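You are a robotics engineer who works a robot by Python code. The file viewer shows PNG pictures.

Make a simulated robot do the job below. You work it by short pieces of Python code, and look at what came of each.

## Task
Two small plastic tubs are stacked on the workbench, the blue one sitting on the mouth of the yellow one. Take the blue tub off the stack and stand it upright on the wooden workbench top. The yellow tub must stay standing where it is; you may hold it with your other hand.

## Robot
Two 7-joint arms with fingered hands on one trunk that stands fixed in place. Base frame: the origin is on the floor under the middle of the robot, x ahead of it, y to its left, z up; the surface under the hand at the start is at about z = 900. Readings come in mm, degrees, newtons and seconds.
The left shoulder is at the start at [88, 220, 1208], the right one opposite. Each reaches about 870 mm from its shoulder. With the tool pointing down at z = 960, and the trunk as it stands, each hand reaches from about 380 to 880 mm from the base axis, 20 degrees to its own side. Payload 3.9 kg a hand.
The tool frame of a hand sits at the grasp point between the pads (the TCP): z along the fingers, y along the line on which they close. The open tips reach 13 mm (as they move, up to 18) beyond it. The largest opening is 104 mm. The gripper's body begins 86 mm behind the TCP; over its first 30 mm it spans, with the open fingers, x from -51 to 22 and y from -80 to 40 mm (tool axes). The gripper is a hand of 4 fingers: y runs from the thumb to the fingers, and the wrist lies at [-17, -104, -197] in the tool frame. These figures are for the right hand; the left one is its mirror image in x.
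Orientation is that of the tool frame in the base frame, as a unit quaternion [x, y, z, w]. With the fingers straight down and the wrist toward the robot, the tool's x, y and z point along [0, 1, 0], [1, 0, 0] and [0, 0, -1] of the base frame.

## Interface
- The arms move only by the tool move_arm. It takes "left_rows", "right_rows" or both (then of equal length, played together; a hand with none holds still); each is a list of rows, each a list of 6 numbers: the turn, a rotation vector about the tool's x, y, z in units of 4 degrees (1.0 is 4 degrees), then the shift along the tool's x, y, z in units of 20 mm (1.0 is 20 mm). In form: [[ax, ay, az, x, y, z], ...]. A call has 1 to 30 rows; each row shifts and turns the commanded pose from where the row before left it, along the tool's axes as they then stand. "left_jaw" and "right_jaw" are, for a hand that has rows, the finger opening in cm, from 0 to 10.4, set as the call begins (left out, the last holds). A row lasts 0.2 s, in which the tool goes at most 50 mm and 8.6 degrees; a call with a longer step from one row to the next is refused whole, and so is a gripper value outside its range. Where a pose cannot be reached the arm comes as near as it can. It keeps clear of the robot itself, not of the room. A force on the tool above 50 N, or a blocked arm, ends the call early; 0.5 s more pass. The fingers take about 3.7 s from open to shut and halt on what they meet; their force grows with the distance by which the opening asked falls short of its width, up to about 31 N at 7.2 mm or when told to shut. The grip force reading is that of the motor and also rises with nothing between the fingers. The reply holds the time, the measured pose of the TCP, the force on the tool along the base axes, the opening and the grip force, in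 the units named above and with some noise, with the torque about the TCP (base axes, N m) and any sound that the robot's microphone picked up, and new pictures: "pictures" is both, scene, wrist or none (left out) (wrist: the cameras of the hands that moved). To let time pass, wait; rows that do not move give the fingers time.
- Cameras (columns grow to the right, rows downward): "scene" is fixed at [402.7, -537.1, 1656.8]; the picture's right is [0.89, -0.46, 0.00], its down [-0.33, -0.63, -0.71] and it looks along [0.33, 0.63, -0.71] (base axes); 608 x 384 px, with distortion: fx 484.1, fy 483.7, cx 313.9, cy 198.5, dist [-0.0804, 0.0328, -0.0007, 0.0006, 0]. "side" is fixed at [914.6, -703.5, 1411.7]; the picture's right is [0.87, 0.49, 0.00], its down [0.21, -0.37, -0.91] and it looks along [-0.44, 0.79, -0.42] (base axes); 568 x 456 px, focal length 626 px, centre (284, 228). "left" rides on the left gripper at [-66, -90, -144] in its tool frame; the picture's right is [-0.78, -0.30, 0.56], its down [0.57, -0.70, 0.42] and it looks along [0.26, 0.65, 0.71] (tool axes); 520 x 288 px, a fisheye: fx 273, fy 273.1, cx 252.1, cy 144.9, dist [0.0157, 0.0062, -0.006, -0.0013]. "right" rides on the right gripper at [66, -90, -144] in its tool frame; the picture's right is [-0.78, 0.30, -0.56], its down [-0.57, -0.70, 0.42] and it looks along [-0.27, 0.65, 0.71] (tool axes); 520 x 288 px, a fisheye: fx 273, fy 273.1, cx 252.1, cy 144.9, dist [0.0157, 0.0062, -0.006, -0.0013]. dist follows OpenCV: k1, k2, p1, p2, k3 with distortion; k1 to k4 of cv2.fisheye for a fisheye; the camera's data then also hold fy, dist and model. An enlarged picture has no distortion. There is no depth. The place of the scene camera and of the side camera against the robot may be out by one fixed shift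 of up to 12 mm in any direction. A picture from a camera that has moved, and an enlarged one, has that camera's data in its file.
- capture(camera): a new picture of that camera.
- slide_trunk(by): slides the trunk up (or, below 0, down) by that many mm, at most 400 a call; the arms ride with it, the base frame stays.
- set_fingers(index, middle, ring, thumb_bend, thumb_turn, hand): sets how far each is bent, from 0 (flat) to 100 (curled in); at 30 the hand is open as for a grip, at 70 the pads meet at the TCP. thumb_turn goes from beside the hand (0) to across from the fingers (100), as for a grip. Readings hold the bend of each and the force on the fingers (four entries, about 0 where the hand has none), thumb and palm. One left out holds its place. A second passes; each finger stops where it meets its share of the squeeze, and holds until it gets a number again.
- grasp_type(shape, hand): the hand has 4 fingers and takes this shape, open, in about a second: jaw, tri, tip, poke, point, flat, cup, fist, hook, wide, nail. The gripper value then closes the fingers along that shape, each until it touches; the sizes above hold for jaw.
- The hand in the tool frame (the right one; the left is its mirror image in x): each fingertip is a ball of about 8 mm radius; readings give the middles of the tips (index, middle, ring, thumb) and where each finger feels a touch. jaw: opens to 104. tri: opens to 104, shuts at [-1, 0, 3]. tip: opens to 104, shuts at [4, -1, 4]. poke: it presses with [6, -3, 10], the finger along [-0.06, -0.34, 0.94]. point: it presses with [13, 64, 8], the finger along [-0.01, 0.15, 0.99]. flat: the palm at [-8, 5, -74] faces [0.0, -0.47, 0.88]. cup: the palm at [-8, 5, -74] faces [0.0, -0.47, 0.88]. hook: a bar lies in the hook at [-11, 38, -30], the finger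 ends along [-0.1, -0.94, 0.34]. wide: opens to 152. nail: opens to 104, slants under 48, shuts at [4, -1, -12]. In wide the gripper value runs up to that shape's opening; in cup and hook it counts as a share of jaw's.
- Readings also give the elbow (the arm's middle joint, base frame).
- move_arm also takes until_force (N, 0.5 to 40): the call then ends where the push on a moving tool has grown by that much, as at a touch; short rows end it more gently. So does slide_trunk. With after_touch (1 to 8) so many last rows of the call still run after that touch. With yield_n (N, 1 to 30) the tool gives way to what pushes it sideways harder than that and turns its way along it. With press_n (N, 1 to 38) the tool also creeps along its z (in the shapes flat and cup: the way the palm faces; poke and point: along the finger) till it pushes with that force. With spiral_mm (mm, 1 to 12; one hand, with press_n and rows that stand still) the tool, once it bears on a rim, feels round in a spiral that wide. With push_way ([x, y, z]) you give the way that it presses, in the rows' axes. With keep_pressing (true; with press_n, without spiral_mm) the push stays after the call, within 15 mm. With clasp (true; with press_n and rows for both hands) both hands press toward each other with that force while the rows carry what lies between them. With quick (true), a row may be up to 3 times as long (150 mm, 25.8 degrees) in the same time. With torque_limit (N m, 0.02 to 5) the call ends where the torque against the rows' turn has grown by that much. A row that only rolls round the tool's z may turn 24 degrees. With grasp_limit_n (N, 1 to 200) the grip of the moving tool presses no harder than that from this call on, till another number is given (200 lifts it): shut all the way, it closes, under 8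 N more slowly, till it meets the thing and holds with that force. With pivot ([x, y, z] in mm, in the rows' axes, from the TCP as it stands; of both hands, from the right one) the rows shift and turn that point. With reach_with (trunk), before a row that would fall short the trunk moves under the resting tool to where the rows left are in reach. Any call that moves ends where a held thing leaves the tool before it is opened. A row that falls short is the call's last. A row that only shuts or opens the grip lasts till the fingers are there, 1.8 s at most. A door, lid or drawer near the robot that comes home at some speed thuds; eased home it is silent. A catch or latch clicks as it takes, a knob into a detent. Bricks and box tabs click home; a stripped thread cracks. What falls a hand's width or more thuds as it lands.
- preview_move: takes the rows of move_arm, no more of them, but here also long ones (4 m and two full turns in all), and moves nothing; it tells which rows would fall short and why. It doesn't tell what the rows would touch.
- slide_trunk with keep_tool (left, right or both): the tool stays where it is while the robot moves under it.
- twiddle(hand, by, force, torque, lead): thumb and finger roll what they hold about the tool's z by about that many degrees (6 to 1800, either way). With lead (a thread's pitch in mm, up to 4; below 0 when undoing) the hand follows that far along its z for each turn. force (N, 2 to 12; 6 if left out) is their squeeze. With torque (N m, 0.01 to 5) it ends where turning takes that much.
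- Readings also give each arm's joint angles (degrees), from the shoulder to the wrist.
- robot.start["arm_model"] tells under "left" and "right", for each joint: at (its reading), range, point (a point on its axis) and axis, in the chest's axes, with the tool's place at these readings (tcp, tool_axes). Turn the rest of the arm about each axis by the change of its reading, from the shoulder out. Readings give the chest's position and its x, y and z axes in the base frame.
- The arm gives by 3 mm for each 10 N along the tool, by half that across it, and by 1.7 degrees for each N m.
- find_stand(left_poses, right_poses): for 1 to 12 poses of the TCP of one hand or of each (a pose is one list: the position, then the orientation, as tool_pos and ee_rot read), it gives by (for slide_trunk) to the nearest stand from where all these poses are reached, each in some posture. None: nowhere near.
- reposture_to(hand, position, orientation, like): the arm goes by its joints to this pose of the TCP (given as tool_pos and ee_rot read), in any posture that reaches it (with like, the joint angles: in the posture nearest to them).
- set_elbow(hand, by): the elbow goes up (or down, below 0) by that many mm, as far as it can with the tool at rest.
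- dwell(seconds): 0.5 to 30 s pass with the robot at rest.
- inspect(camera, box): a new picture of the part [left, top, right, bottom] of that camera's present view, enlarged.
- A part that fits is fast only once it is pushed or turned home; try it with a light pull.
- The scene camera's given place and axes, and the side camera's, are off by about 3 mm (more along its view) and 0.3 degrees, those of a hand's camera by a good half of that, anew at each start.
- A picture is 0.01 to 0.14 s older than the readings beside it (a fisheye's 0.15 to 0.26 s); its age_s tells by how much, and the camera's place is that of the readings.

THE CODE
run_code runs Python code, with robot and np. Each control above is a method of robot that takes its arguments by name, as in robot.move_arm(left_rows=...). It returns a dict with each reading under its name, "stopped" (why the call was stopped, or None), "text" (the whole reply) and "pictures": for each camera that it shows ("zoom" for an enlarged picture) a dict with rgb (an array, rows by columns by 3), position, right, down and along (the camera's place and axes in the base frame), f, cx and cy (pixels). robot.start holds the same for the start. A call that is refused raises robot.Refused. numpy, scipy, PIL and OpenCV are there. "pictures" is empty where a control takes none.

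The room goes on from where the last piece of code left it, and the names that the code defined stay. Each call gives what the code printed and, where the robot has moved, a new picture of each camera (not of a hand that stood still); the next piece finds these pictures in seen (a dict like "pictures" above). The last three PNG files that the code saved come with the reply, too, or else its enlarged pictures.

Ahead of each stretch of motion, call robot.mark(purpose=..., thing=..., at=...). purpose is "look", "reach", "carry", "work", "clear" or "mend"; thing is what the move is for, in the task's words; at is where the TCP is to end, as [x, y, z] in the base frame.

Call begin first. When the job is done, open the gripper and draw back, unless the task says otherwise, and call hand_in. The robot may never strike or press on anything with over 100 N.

Request:
begin()

```text
The code runs in /workdir/runs/start0.
clock: 0.0
left_tool_pos: [580.2, 213.8, 1227.8]
left_ee_rot: [0.707, 0.707, 0.0, -0.001]
left_force: [-0.8, 0.1, -0.2]
left_moment: [-0.01, -0.03, 0.02]
left_width: 103.5
left_grip_force: 0.0
left_shape: jaw
left_bend: [30.0, 30.0, 30.0, 30.0, 98.0]
left_finger forces: [0.1, 0.0, 0.0, 0.0, 0.0, 0.1]
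left_fingertips: [[-12.7, 58.7, 3.2], [10.5, 60.1, 4.2], [35.4, 60.9, -0.3], [0.5, -60.0, 1.6]]
left_joint angles: [61.0, 56.4, -19.1, 112.8, 61.1, -108.3, 47.3]
left_elbow: [301.9, 413.4, 1178.1]
right_tool_pos: [474.2, -307.8, 1202.4]
right_ee_rot: [0.707, 0.707, 0.0, 0.0]
right_force: [-0.5, -0.4, 0.5]
right_moment: [0.0, 0.0, -0.01]
right_width: 103.6
right_grip_force: 0.0
right_shape: jaw
right_bend: [30.0, 30.0, 30.0, 30.0, 98.0]
right_finger forces: [0.0, 0.0, 0.0, 0.0, 0.0, 0.0]
right_fingertips: [[13.1, 59.1, 2.8], [-10.7, 59.5, 3.3], [-35.1, 58.1, -0.1], [0.3, -59.4, 0.9]]
right_joint angles: [9.6, 102.8, 19.6, 109.2, -83.4, 78.7, -153.8]
right_elbow: [100.9, -500.3, 1273.9]
trunk travel left (down, up): [-651.0, 289.0]
chest position: [0.1, -0.1, 1197.3]
chest axes: [[1.0, -0.0004, -0.0002], [0.0004, 1.0, 0.0], [0.0002, 0.0, 1.0]]
at 0 s; pictures: scene, right, left, side
```

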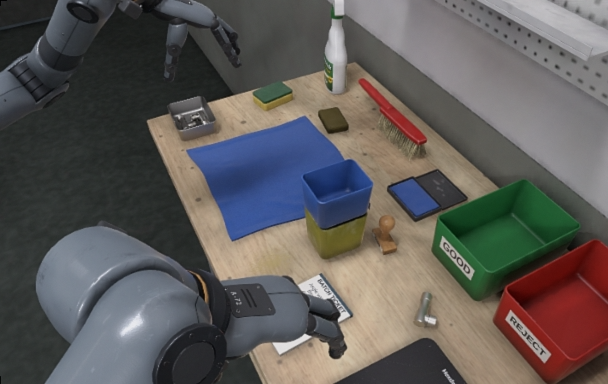

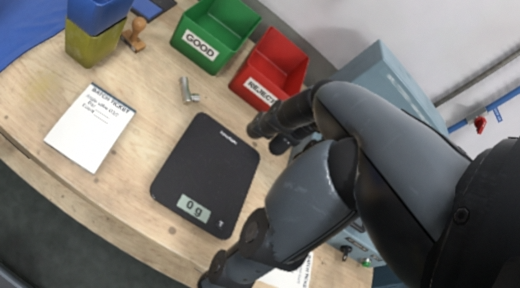

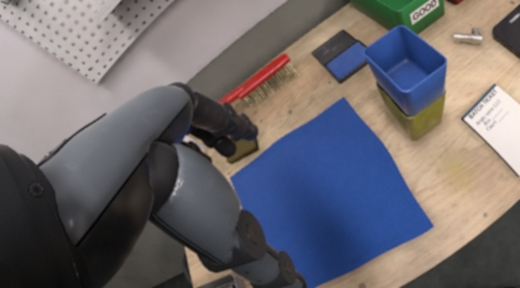

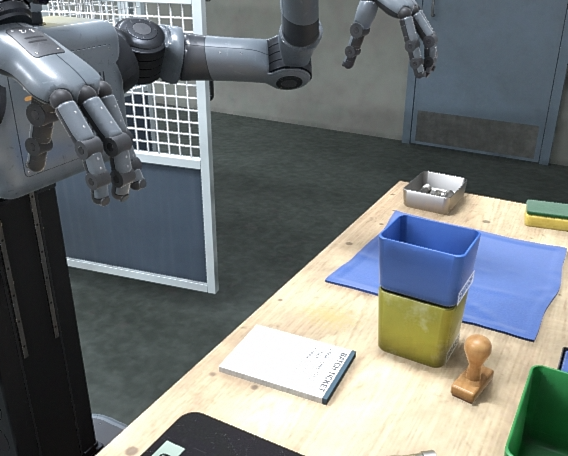

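```python
import pickle
from PIL import Image
S=robot.start
print(S.keys())
for k,p in S['pictures'].items():
    print(k,{a:(b if a!='rgb' else b.shape) for a,b in p.items()})
Z={}
Z['scene']=robot.inspect(camera='scene',box=[280,145,410,275])['pictures']['zoom']
Z['side']=robot.inspect(camera='side',box=[345,200,525,380])['pictures']['zoom']
Z['left']=robot.inspect(camera='left',box=[340,15,470,145])['pictures']['zoom']
for k,p in Z.items():
    print(k,{a:(b if a!='rgb' else b.shape) for a,b in p.items()})
    Image.fromarray(p['rgb']).save(f'z_{k}.png')
print(S['arm_model'])
```

```text
dict_keys(['stopped', 'text', 'clock', 'left_tool_pos', 'left_ee_rot', 'left_force', 'left_moment', 'left_width', 'left_grip_force', 'left_shape', 'left_bend', 'left_finger forces', 'left_fingertips', 'left_joint angles', 'left_elbow', 'right_tool_pos', 'right_ee_rot', 'right_force', 'right_moment', 'right_width', 'right_grip_force', 'right_shape', 'right_bend', 'right_finger forces', 'right_fingertips', 'right_joint angles', 'right_elbow', 'trunk travel left (down, up)', 'chest position', 'chest axes', 'pictures', 'arm_model'])
scene {'position': array([ 402.7, -537.1, 1656.8]), 'right': array([ 0.8875, -0.4608,  0.    ]), 'down': array([-0.3263, -0.6285, -0.706 ]), 'along': array([ 0.3254,  0.6266, -0.7082]), 'f': 484.1, 'cx': 313.9, 'cy': 198.5, 'fy': 483.7, 'dist': array([-0.0804,  0.0328, -0.0007,  0.0006,  0.    ]), 'model': 'radial', 'age_s': 0.096, 'rgb': (384, 608, 3)}
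right {'position': array([ 384.8, -242.9, 1346.3]), 'right': array([ 0.296 , -0.7762,  0.5566]), 'down': array([-0.7018, -0.572 , -0.4245]), 'along': array([ 0.6479, -0.265 , -0.7142]), 'f': 273.0, 'cx': 252.1, 'cy': 144.9, 'fy': 273.1, 'dist': array([ 0.0157,  0.0062, -0.006 , -0.0013]), 'model': 'fisheye', 'age_s': 0.195, 'rgb': (288, 520, 3)}
left {'position': array([ 491.5,  150.7, 1371.2]), 'right': array([-0.2956, -0.7756, -0.5577]), 'down': array([-0.7015,  0.5725, -0.4244]), 'along': array([ 0.6484,  0.2658, -0.7133]), 'f': 273.0, 'cx': 252.1, 'cy': 144.9, 'fy': 273.1, 'dist': array([ 0.0157,  0.0062, -0.006 , -0.0013]), 'model': 'fisheye', 'age_s': 0.225, 'rgb': (288, 520, 3)}
side {'position': array([ 914.6, -703.5, 1411.7]), 'right': array([0.8732, 0.4873, 0.    ]), 'down': array([ 0.2056, -0.3684, -0.9067]), 'along': array([-0.4418,  0.7917, -0.4219]), 'f': 626.4, 'cx': 284.0, 'cy': 228.0, 'age_s': 0.101, 'rgb': (456, 568, 3)}
scene {'position': array([ 402.7, -537.1, 1656.8]), 'right': array([ 0.8875, -0.4608,  0.    ]), 'down': array([-0.3263, -0.6285, -0.706 ]), 'along': array([ 0.3254,  0.6266, -0.7082]), 'f': 1422.9, 'cx': 212.0, 'cy': 157.7, 'age_s': 0.096, 'rgb': (384, 608, 3)}
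side {'position': array([ 914.6, -703.5, 1411.7]), 'right': array([0.8732, 0.4873, 0.    ]), 'down': array([ 0.2056, -0.3684, -0.9067]), 'along': array([-0.4418,  0.7917, -0.4219]), 'f': 1586.9, 'cx': -98.5, 'cy': 70.9, 'age_s': 0.101, 'rgb': (456, 568, 3)}
left {'position': array([ 491.5,  150.7, 1371.2]), 'right': array([-0.2956, -0.7756, -0.5577]), 'down': array([-0.7015,  0.5725, -0.4244]), 'along': array([ 0.6484,  0.2658, -0.7133]), 'f': 660.1, 'cx': -220.0, 'cy': 480.0, 'age_s': 0.225, 'rgb': (520, 520, 3)}
{'left': {'at': [61.04, 56.42, -19.06, 112.82, 61.11, -108.28, 47.35], 'range': [[-66.0, 170.0], [-23.0, 147.0], [-147.0, 147.0], [2.0, 144.0], [-164.0, 164.0], [-115.0, 115.0], [-172.0, 172.0]], 'point': [[69.8, 153.6, 0.1], [87.8, 220.0, 10.2], [146.6, 282.0, -4.7], [302.8, 413.2, -20.9], [364.2, 351.4, 51.1], [475.8, 231.3, 226.2], [508.9, 231.3, 182.3]], 'axis': [[0.0001, -0.9554, -0.2955], [0.4841, -0.2585, 0.836], [-0.6777, -0.7151, 0.1713], [0.3651, -0.5295, -0.7657], [-0.3254, 0.698, -0.6378], [-0.5873, -0.6779, -0.4423], [-0.6016, 0.0001, 0.7988]], 'slides': [False, False, False, False, False, False, False], 'tcp': [580.2, 214.5, 29.6], 'tool_axes': [[-0.0003, 1.0, -0.0003], [1.0, 0.0003, -0.0002], [-0.0002, -0.0003, -1.0]]}, 'right': {'at': [9.57, 102.84, 19.58, 109.18, -83.41, 78.66, -153.8], 'range': [[-66.0, 170.0], [-23.0, 147.0], [-147.0, 147.0], [2.0, 144.0], [-164.0, 164.0], [-115.0, 115.0], [-172.0, 172.0]], 'point': [[69.8, -153.5, 0.1], [73.2, -222.9, 0.4], [74.3, -307.5, 19.7], [102.9, -501.2, 79.0], [201.3, -480.2, 130.5], [369.8, -324.7, 200.5], [402.9, -324.7, 156.5]], 'axis': [[-0.0001, -0.9553, 0.2956], [-0.9861, -0.0491, -0.1589], [0.0126, -0.9747, 0.2232], [-0.4866, 0.1891, 0.8529], [0.8209, 0.4329, 0.3724], [-0.3527, 0.8972, -0.2656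], [0.6018, 0.0001, -0.7986]], 'slides': [False, False, False, False, False, False, False], 'tcp': [474.3, -307.8, 3.9], 'tool_axes': [[-0.0001, 1.0, 0.0001], [1.0, 0.0001, 0.0], [0.0, 0.0001, -1.0]]}}
at 0 s; pictures: z_scene.png, z_side.png, z_left.png
```

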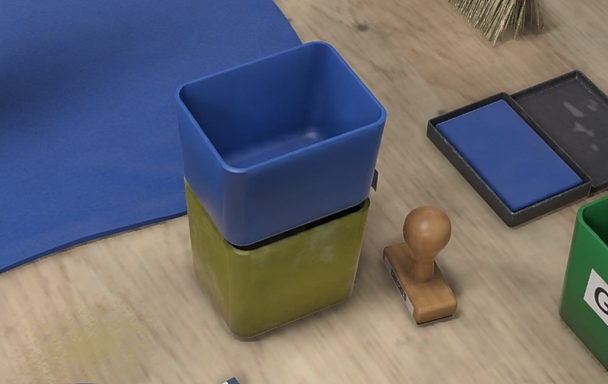

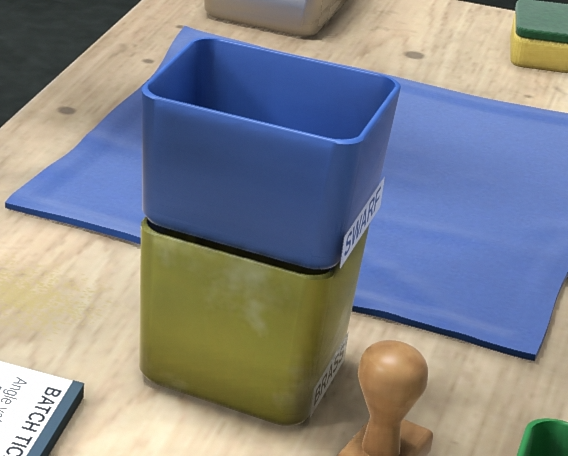

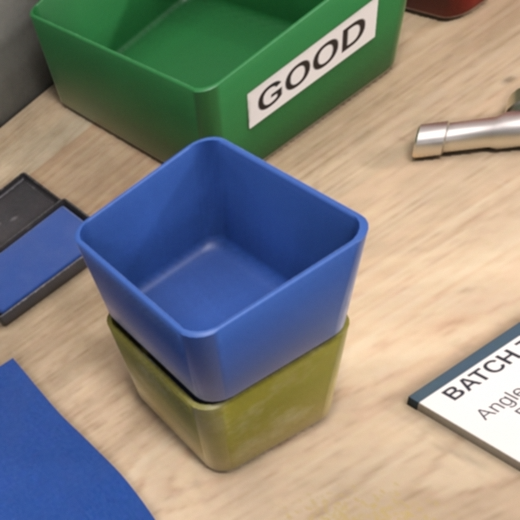

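```python
import cv2
from scipy.spatial.transform import Rotation as R
from scipy.optimize import least_squares
def ray(p,u,v):
    fy=p.get('fy',p['f'])
    K=np.array([[p['f'],0,p['cx']],[0,fy,p['cy']],[0,0,1.]])
    pt=np.array([[[u,v]]],float)
    if p.get('model')=='fisheye': x,y=cv2.fisheye.undistortPoints(pt,K,np.array(p['dist'],float))[0,0]
    elif p.get('model')=='radial': x,y=cv2.undistortPoints(pt,K,np.array(p['dist'],float))[0,0]
    else: x,y=(u-p['cx'])/p['f'],(v-p['cy'])/fy
    d=np.array(p['right'])*x+np.array(p['down'])*y+np.array(p['along'])
    return np.array(p['position'],float),d/np.linalg.norm(d)
def proj(p,P):
    P=np.atleast_2d(np.array(P,float))-np.array(p['position'])
    C=np.stack([P@np.array(p['right']),P@np.array(p['down']),P@np.array(p['along'])],1)
    fy=p.get('fy',p['f'])
    K=np.array([[p['f'],0,p['cx']],[0,fy,p['cy']],[0,0,1.]])
    if p.get('model')=='fisheye': return cv2.fisheye.projectPoints(C[None],np.zeros(3),np.zeros(3),K,np.array(p['dist'],float))[0][0]
    if p.get('model')=='radial': return cv2.projectPoints(C,np.zeros(3),np.zeros(3),K,np.array(p['dist'],float))[0][:,0]
    return np.stack([C[:,0]/C[:,2]*p['f']+p['cx'],C[:,1]/C[:,2]*fy+p['cy']],1)
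def tri(obs):
    A=np.zeros((3,3));b=np.zeros(3);rs=[]
    for p,u,v in obs:
        o,d=ray(p,u,v);M=np.eye(3)-np.outer(d,d);A+=M;b+=M@o;rs.append((o,M))
    X=np.linalg.solve(A,b)
    return X.round(1),[round(float(np.linalg.norm(M@(X-o))),1) for o,M in rs]
def onz(p,u,v,z):
    o,d=ray(p,u,v);return (o+d*(z-o[2])/d[2]).round(1)
sc,sd,lf=Z['scene'],Z['side'],Z['left']
print('--',tri([(sc,232,171),(sd,144,91),(lf,366,222)]))
print('-+',tri([(sc,178,90),(sd,198,37),(lf,197,336)]))
print('++',tri([(sc,322,42),(sd,398,81),(lf,78,233)]))
print('+-',tri([(sc,385,117),(sd,350,143),(lf,214,138)]))
print('bot --',tri([(sc,243,340),(sd,143,376)]))
print('bot +-',tri([(sc,353,291),(sd,297,425)]))
for k,box in dict(scene=[295,150,385,265],side=[365,205,495,375],right=[45,0,150,80]).items():
    Z[k+'2']=robot.inspect(camera=k,box=box)['pictures']['zoom']
    im=Image.fromarray(Z[k+'2']['rgb']);im=im.resize((im.width*2,im.height*2),Image.LANCZOS);im.save(f'z_{k}2.png')
```

```text
-- (array([ 677.5,  -34. , 1074. ]), [2.1, 1.0, 2.1])
-+ (array([ 678.9,   42.5, 1073.4]), [1.9, 1.8, 1.5])
++ (array([ 781.1,   40.3, 1072.4]), [0.7, 1.9, 1.2])
+- (array([ 778. ,  -37.3, 1072.5]), [0.6, 1.5, 1.9])
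bot -- (array([687.1, -34. , 908.7]), [0.9, 0.9])
bot +- (array([771.4, -34.1, 909.7]), [0.7, 0.7])
at 0 s; pictures: z_scene2.png, z_side2.png, z_right2.png
```

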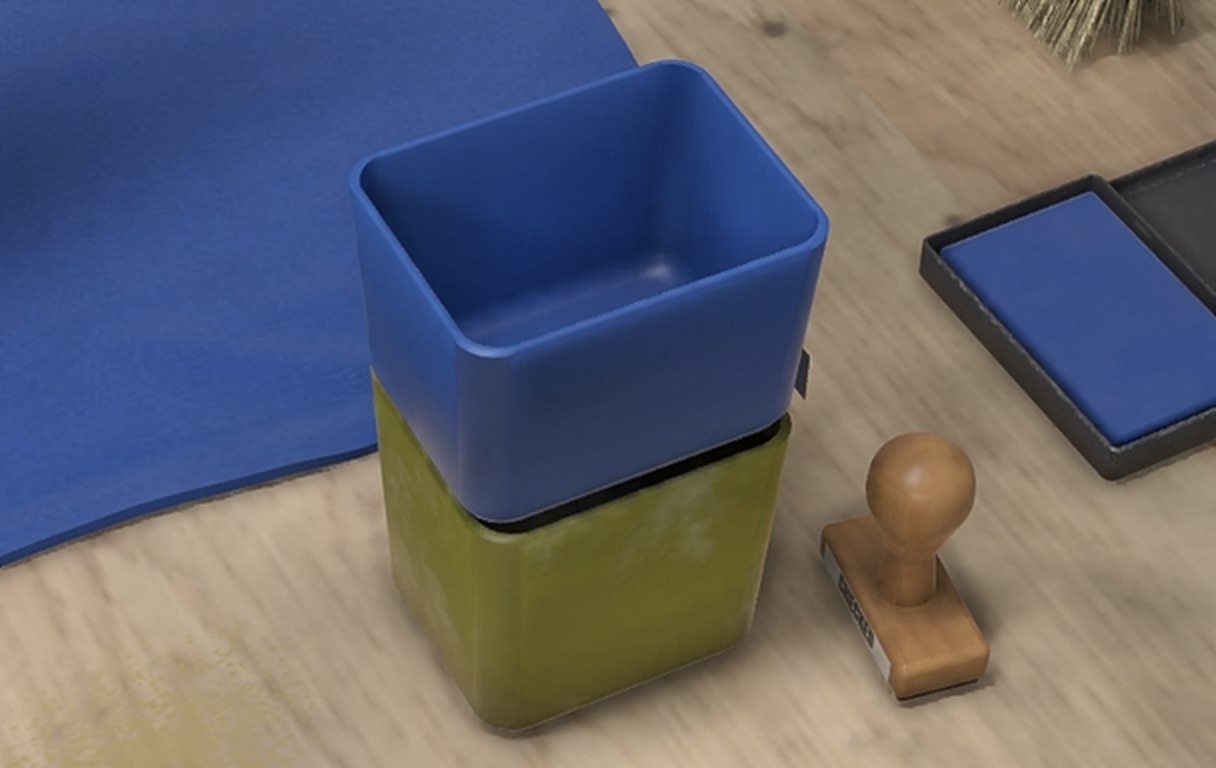

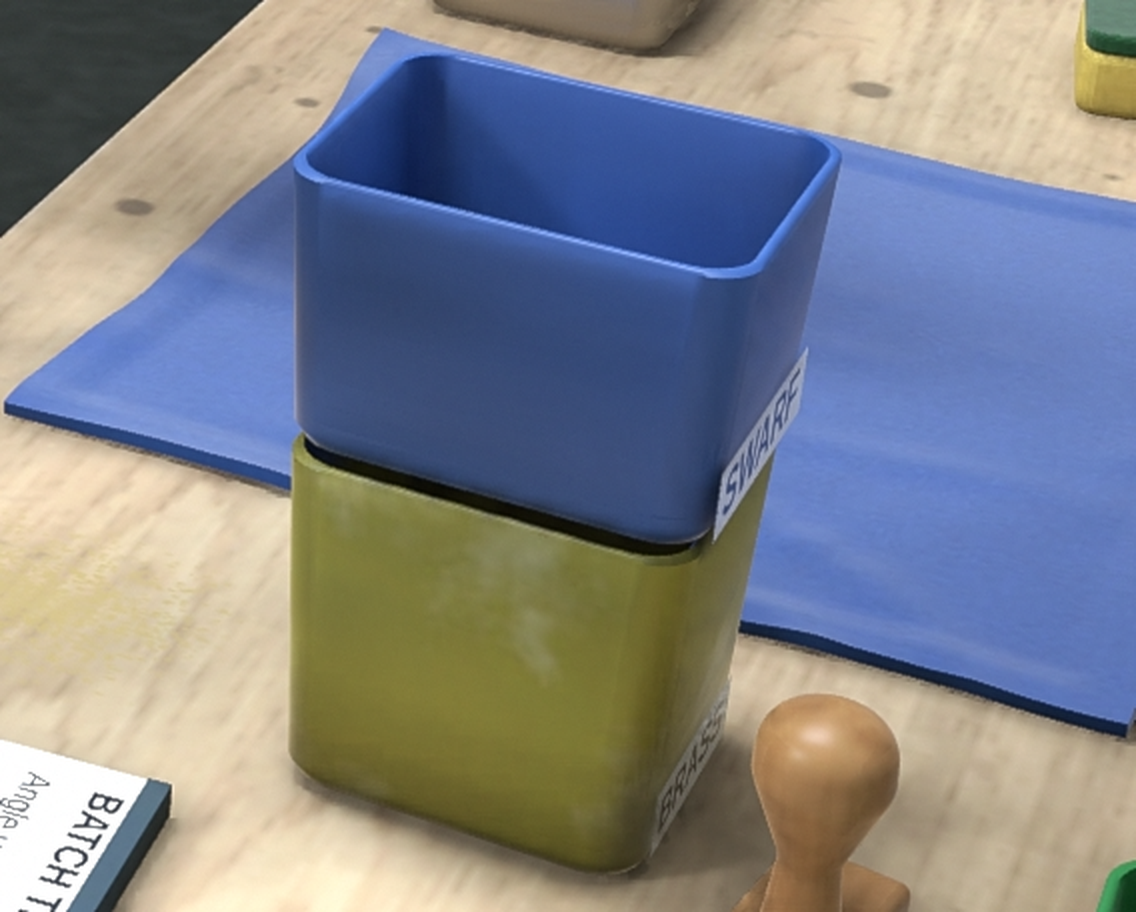

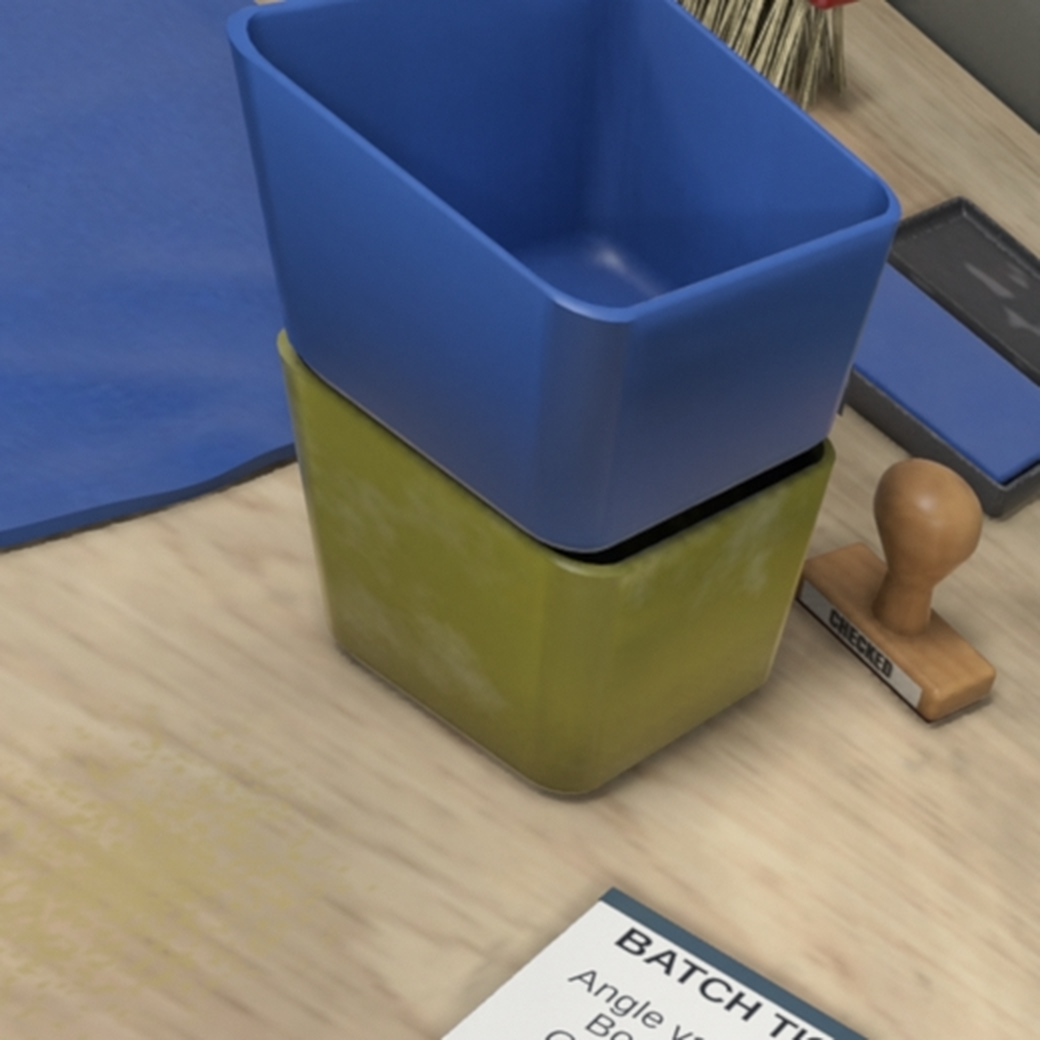

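```python
rt=Z['right2']; sc2=Z['scene2']; sd2=Z['side2']
h=lambda p,u,v:(p,(u+.5)/2-.5,(v+.5)/2-.5)
print('hand cams only')
print('--',tri([h(rt,595,318),(lf,367,222)]))
print('-+',tri([h(rt,230,20),(lf,197,338)]))
print('+-',tri([h(rt,899,210),(lf,214,137)]))
print('pad corner',tri([h(rt,613,888),(lf,407,399)]), tri([h(sd2,170,784),(sc,234,377)]))
print('cloth corner', tri([(lf,15,359),h(sd2,1130,727)]))
print('fixed only')
print('--',tri([h(sc2,485,356),h(sd2,298,170)]))
print('-+',tri([h(sc2,353,170),h(sd2,415,54)]))
print('++',tri([h(sc2,682,60),h(sd2,836,145)]))
print('+-',tri([h(sc2,827,232),h(sd2,742,276)]))
print('yellow rim --',tri([h(sc2,500,538),h(sd2,296,455)]), tri([h(rt,590,570),(lf,349,320)]))
print('yellow rim +-',tri([h(sc2,791,430),h(sd2,683,564)]))
print('blue bottom --',tri([h(sc2,497,524),h(sd2,303,436)]))
print('blue bottom +-',tri([h(sc2,785,412),h(sd2,690,543)]))
P0=S['pictures']
def ortho(p,z=900,x0=400,x1=1100,y0=-400,y1=400,s=1.2):
    xs=np.arange(x1,x0,-1/s);ys=np.arange(y1,y0,-1/s)
    X,Y=np.meshgrid(xs,ys,indexing='ij')
    uv=proj(p,np.stack([X.ravel(),Y.ravel(),np.full(X.size,z)],1)).reshape(X.shape+(2,)).astype(np.float32)
    im=cv2.remap(np.ascontiguousarray(p['rgb']),uv[...,0],uv[...,1],cv2.INTER_CUBIC)
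    for x in range(x0,x1,100):
        r=int((x1-x)*s);cv2.line(im,(0,r),(im.shape[1],r),(255,255,255),1);cv2.putText(im,str(x),(2,r-3),0,.45,(255,0,0),1)
    for y in range(y0,y1,100):
        c=int((y1-y)*s);cv2.line(im,(c,0),(c,im.shape[0]),(255,255,255),1);cv2.putText(im,str(y),(c+2,14),0,.45,(255,0,0),1)
    return im
for k in ['scene','left','right']:
    Image.fromarray(ortho(P0[k])).save(f'o_{k}.png')
```

```text
hand cams only
-- (array([ 680.6,  -35.3, 1070.8]), [0.7, 0.7])
-+ (array([ 681.5,   43.2, 1071.1]), [1.1, 1.1])
+- (array([ 778.5,  -39. , 1071. ]), [0.8, 0.8])
pad corner (array([668.8, -60.2, 907.9]), [0.8, 0.8]) (array([665.1, -62.4, 915.2]), [0.3, 0.3])
cloth corner (array([865.9,  87.2, 908.5]), [1.4, 1.4])
fixed only
-- (array([ 677.2,  -36.9, 1074.5]), [1.0, 1.0])
-+ (array([ 678.2,   40.5, 1074.4]), [0.6, 0.6])
++ (array([ 781.5,   41.5, 1072.4]), [1.1, 1.1])
+- (array([ 779.7,  -36.6, 1072.7]), [1.1, 1.1])
yellow rim -- (array([ 682.4,  -37.1, 1000.8]), [0.2, 0.2]) (array([685. , -35.1, 996.9]), [0.2, 0.2])
yellow rim +- (array([775.4, -36.5, 998. ]), [0.9, 0.9])
blue bottom -- (array([ 682.7,  -34.8, 1004.6]), [0.6, 0.6])
blue bottom +- (array([ 775.5,  -32.6, 1001.5]), [0.9, 0.9])
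at 0 s; pictures: o_scene.png, o_left.png, o_right.png
```

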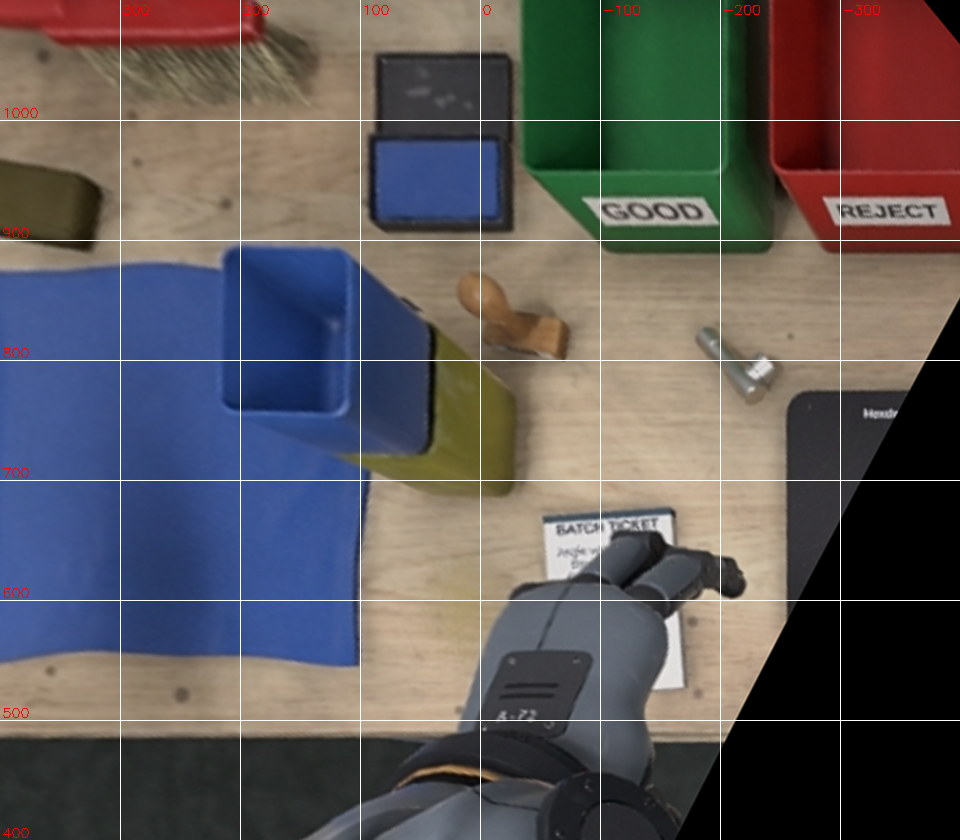

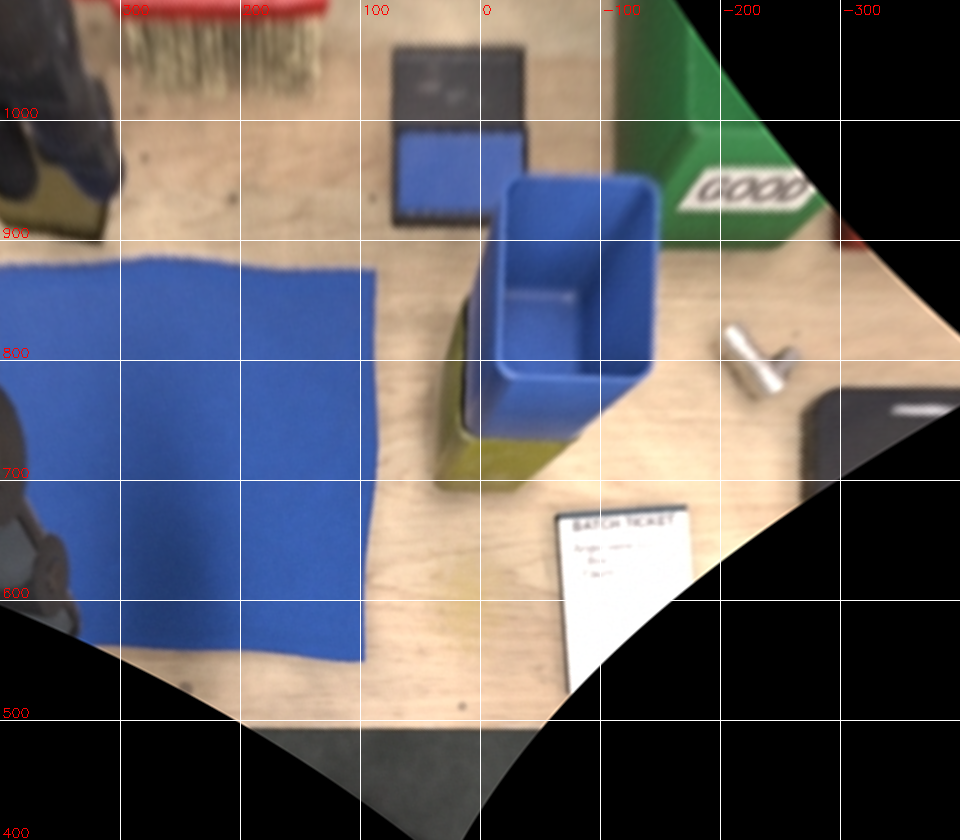

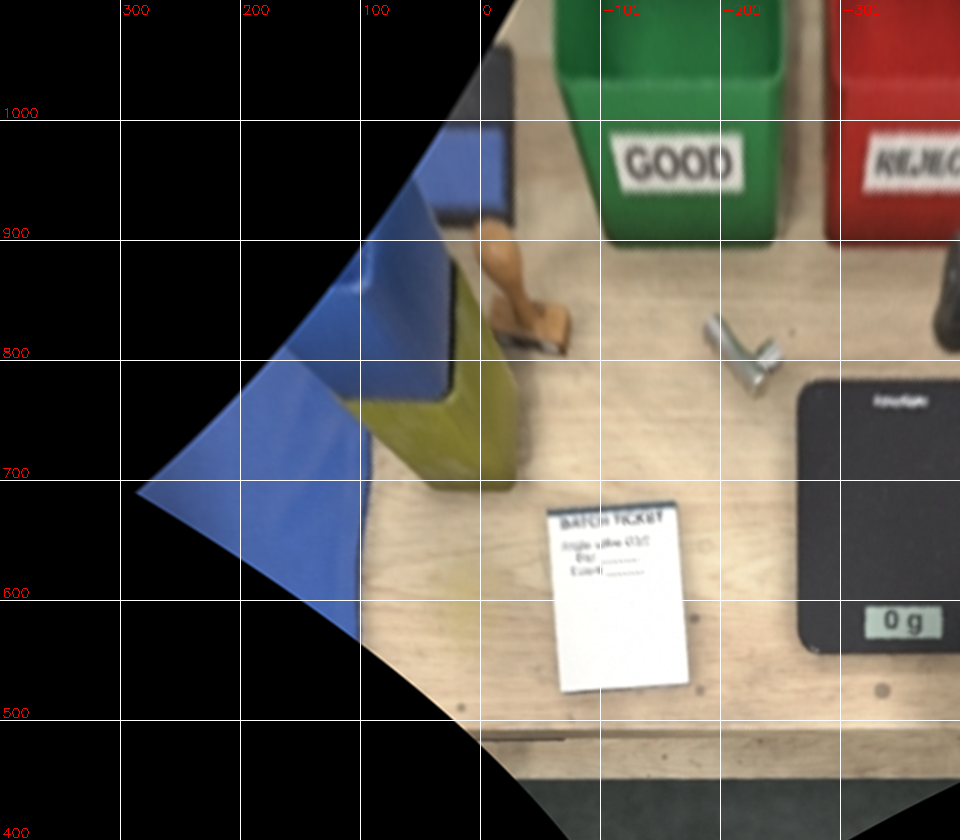

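```python
from scipy.spatial.transform import Slerp
def Rg(hand,a,yaw=0):
    a=np.radians(a);z=np.array([np.sin(a),0,-np.cos(a)]);y=np.array([0,1. if hand=='right' else -1.,0])
    return R.from_euler('z',yaw,degrees=True)*R.from_matrix(np.stack([np.cross(y,z),y,z],1))
def rows_from(p0,R0,poses):
    rows=[];p=np.array(p0,float);Rr=R0
    for q,Q in poses:
        rows.append(list(map(float,np.r_[(Rr.inv()*Q).as_rotvec(degrees=True)/4,Rr.inv().apply(np.array(q)-p)/20])));p=np.array(q,float);Rr=Q
    return rows
def path(ctrl,R0,R1,n,ease=True):
    from math import comb
    ctrl=np.array(ctrl,float);m=len(ctrl)-1;sl=Slerp([0,1],R.concatenate([R0,R1]));out=[]
    for i in range(1,n+1):
        t=i/n;s=(1-np.cos(np.pi*t))/2 if ease else t
        out.append((sum(comb(m,k)*s**k*(1-s)**(m-k)*ctrl[k] for k in range(m+1)),sl(min(s,1))))
    return out
for hand in ['left','right']:
  for a in [15,22,30]:
    p0=S[hand+'_tool_pos'];R0=R.from_quat(S[hand+'_ee_rot']);G=Rg(hand,a)
    poses=path([p0,[715,2,1125]],R0,G,16)+[([724,2,1042],G),([724,2,1075],G),([585,18,1065],G),([585,18,1000],G),([585,18,945],G),([575,18,1090],G)]
    r=robot.preview_move(**{hand+'_rows':rows_from(p0,R0,poses)})
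    print(hand,a,r['text'])
z=robot.inspect(camera='side',box=[330,0,450,95])['pictures']['zoom'];Image.fromarray(z['rgb']).save('h1.png')
z=robot.inspect(camera='scene',box=[130,0,260,90])['pictures']['zoom'];Image.fromarray(z['rgb']).save('h2.png')
z=robot.inspect(camera='side',box=[0,30,180,220])['pictures']['zoom'];Image.fromarray(z['rgb']).save('h3.png')
```

```text
left 15 every row is in reach
left fingertips at the last pose, as now bent (base frame): [[565.0, -41.0, 1084.0], [587.0, -42.0, 1089.0], [609.0, -42.0, 1099.0], [576.0, 78.0, 1089.0]]
left 22 every row is in reach
left fingertips at the last pose, as now bent (base frame): [[565.0, -41.0, 1083.0], [587.0, -42.0, 1091.0], [608.0, -42.0, 1103.0], [576.0, 78.0, 1089.0]]
left 30 every row is in reach
left fingertips at the last pose, as now bent (base frame): [[566.0, -41.0, 1082.0], [587.0, -42.0, 1092.0], [606.0, -42.0, 1108.0], [576.0, 78.0, 1089.0]]
right 15 right hand would fall short: row 6, 7, 8, 9, 10, 11, 12, 13, 14, 15, 16, 17, 18, 19, 20, 21, 22 (row 6: joint 1, 7 at its end (1 is at the shoulder); short by 22.0 mm and 6.0 degrees; another posture of the arm reaches the last pose; with reach_with the robot looks for a place from which the rows are in reach)
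right fingertips at the last pose, as now bent (base frame): [[564.0, 77.0, 1083.0], [587.0, 78.0, 1088.0], [609.0, 77.0, 1099.0], [575.0, -42.0, 1089.0]]
right 22 right hand would fall short: row 7, 8, 9, 10, 11, 12, 13, 14, 15, 16, 17, 18, 19, 20, 21, 22 (row 7: joint 7 at its end (1 is at the shoulder); short by 34.0 mm and 8.0 degrees; another posture of the arm reaches the last pose; with reach_with the robot looks for a place from which the rows are in reach)
right fingertips at the last pose, as now bent (base frame): [[565.0, 77.0, 1083.0], [587.0, 78.0, 1090.0], [608.0, 77.0, 1103.0], [575.0, -42.0, 1089.0]]
right 30 right hand would fall short: row 7, 8, 9, 10, 11, 12, 13, 14, 15, 16, 17, 18, 19, 20, 21, 22 (row 7: joint 7 at its end (1 is at the shoulder); short by 28.0 mm and 7.0 degrees; another posture of the arm reaches the last pose; with reach_with the robot looks for a place from which the rows are in reach)
right fingertips at the last pose, as now bent (base frame): [[566.0, 77.0, 1081.0], [587.0, 78.0, 1092.0], [606.0, 77.0, 1107.0], [576.0, -42.0, 1089.0]]
at 0 s; pictures: scene, side, h1.png, h2.png, h3.png
```

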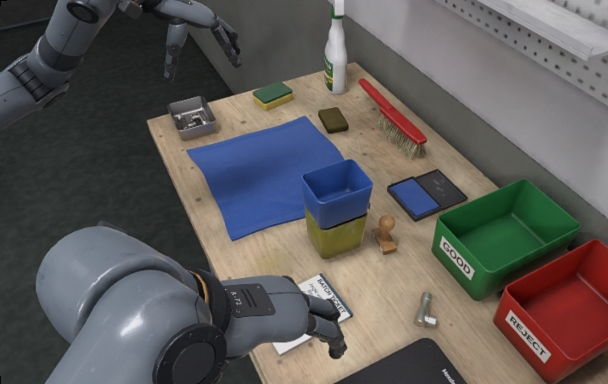

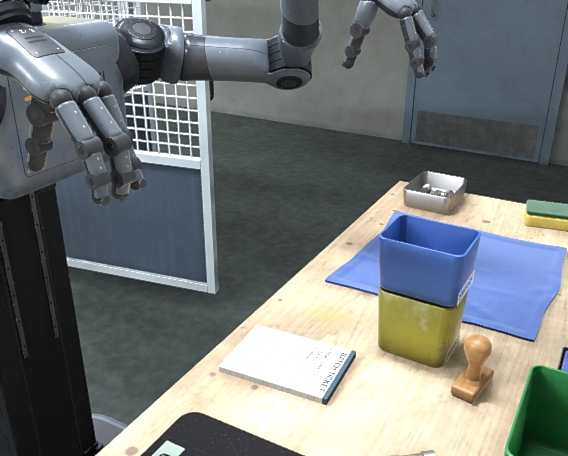

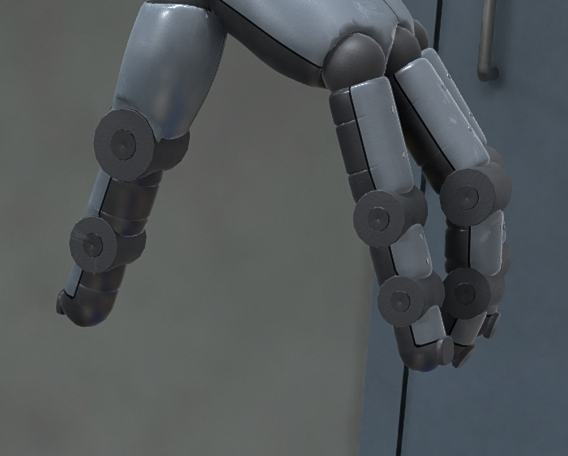

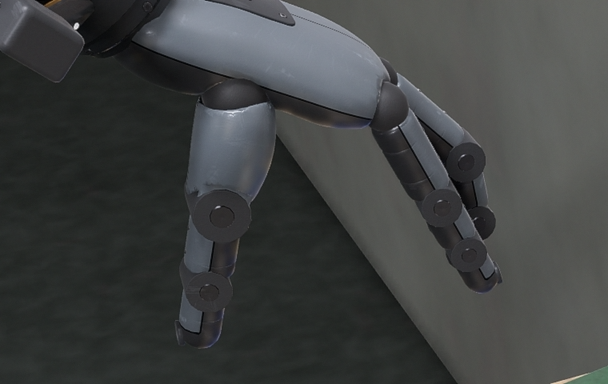

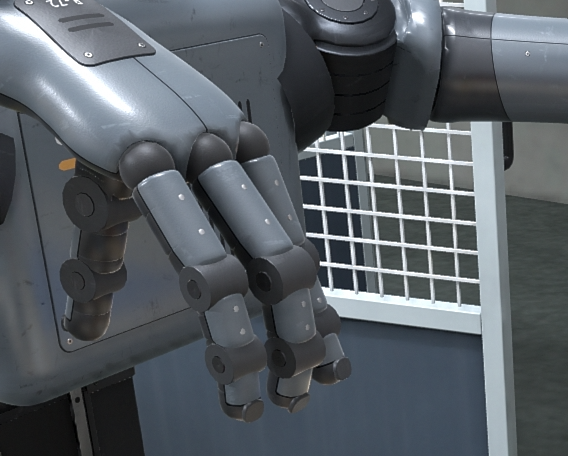

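```python
h1=robot.inspect(camera='side',box=[330,0,450,95])['pictures']['zoom']
h2=robot.inspect(camera='scene',box=[130,0,260,90])['pictures']['zoom']
pL=np.array(S['left_tool_pos']);RL=R.from_quat(S['left_ee_rot'])
for n,a,b in [('th mid',(122,144),(222,217)),('th dist',(92,244),(209,292)),('th tip',(88,305),(199,327)),('ix base',(353,62),(392,104)),('ix mid',(377,217),(441,208)),('ix dist',(399,300),(467,255)),('ix tip',(421,349),(482,276))]:
    X,e=tri([(h1,*a),(h2,*b)]);print(n,RL.inv().apply(X-pL).round(1),e)
for a in [0,5,8,10,12]:
    G=Rg('left',a)
    poses=path([pL,[722,2,1110]],RL,G,16)+[([725,2,1052],G),([725,2,1085],G),([585,18,1075],G),([585,18,1000],G),([585,18,955],G),([575,18,1090],G)]
    print(a,robot.preview_move(left_rows=rows_from(pL,RL,poses))['text'][:250])
def rr(cx,cy,z,L,W,r,yaw,n=8):
    pts=[]
    for k,(sx,sy) in enumerate([(1,1),(-1,1),(-1,-1),(1,-1)]):
        for t in np.linspace(k*np.pi/2,(k+1)*np.pi/2,n):
            pts.append([sx*(L/2-r)+r*np.cos(t),sy*(W/2-r)+r*np.sin(t),0])
    return R.from_euler('z',yaw,degrees=True).apply(pts)+[cx,cy,z]
def sdf(P,cx,cy,L,W,r,yaw):
    q=R.from_euler('z',-yaw,degrees=True).apply(P-[cx,cy,0])[:,:2];d=np.abs(q)-[L/2-r,W/2-r]
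    return np.linalg.norm(np.maximum(d,0),axis=1)+np.minimum(d.max(1),0)-r
def over(p,curves,name,s=2):
    im=cv2.resize(np.ascontiguousarray(p['rgb']),None,fx=s,fy=s,interpolation=cv2.INTER_CUBIC)
    for c in curves:
        uv=((proj(p,c)+.5)*s-.5);cv2.polylines(im,[(uv*16).astype(np.int32)],True,(255,0,0),1,cv2.LINE_AA,4)
    Image.fromarray(im).save(name)
over(lf,[rr(730.5,2,1071,105,85,10,-1)],'a.png')
over(rt,[rr(730.5,2,1071,105,85,10,-1)],'b.png')
over(sc2,[rr(729.5,2,1073.5,107,84,10,-1)],'c.png')
```

```text
th mid [-15.4 -47.7 -54.7] [2.4, 2.4]
th dist [-10.7 -58.4 -22.4] [2.2, 2.2]
th tip [  1.6 -63.9  -1. ] [1.7, 1.7]
ix base [-14.5  26.1 -83.5] [1.8, 1.8]
ix mid [-19.2  38.8 -39.4] [2.3, 2.3]
ix dist [-17.8  47.6 -15.3] [2.1, 2.1]
ix tip [-12.3  54.5  -0.5] [1.7, 1.7]
0 left hand would fall short: row 14, 15, 16, 17, 18 (row 14: the arm is stretched; short by 6.0 mm and 2.0 degrees; another posture of the arm reaches the last pose; with reach_with the robot looks for a place from which the rows are in reach)
left fi
5 left hand would fall short: row 17, 18 (row 17: the arm is stretched; short by 48.0 mm and 0.0 degrees; another posture of the arm reaches the last pose; with reach_with the robot looks for a place from which the rows are in reach)
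left fingertips at
8 every row is in reach
left fingertips at the last pose, as now bent (base frame): [[564.0, -41.0, 1085.0], [587.0, -42.0, 1088.0], [610.0, -42.0, 1095.0], [576.0, 78.0, 1089.0]]
10 every row is in reach
left fingertips at the last pose, as now bent (base frame): [[564.0, -41.0, 1085.0], [587.0, -42.0, 1088.0], [610.0, -42.0, 1097.0], [576.0, 78.0, 1089.0]]
12 every row is in reach
left fingertips at the last pose, as now bent (base frame): [[564.0, -41.0, 1085.0], [587.0, -42.0, 1089.0], [610.0, -42.0, 1097.0], [576.0, 78.0, 1089.0]]
at 0 s; pictures: scene, side, a.png, b.png, c.png
```

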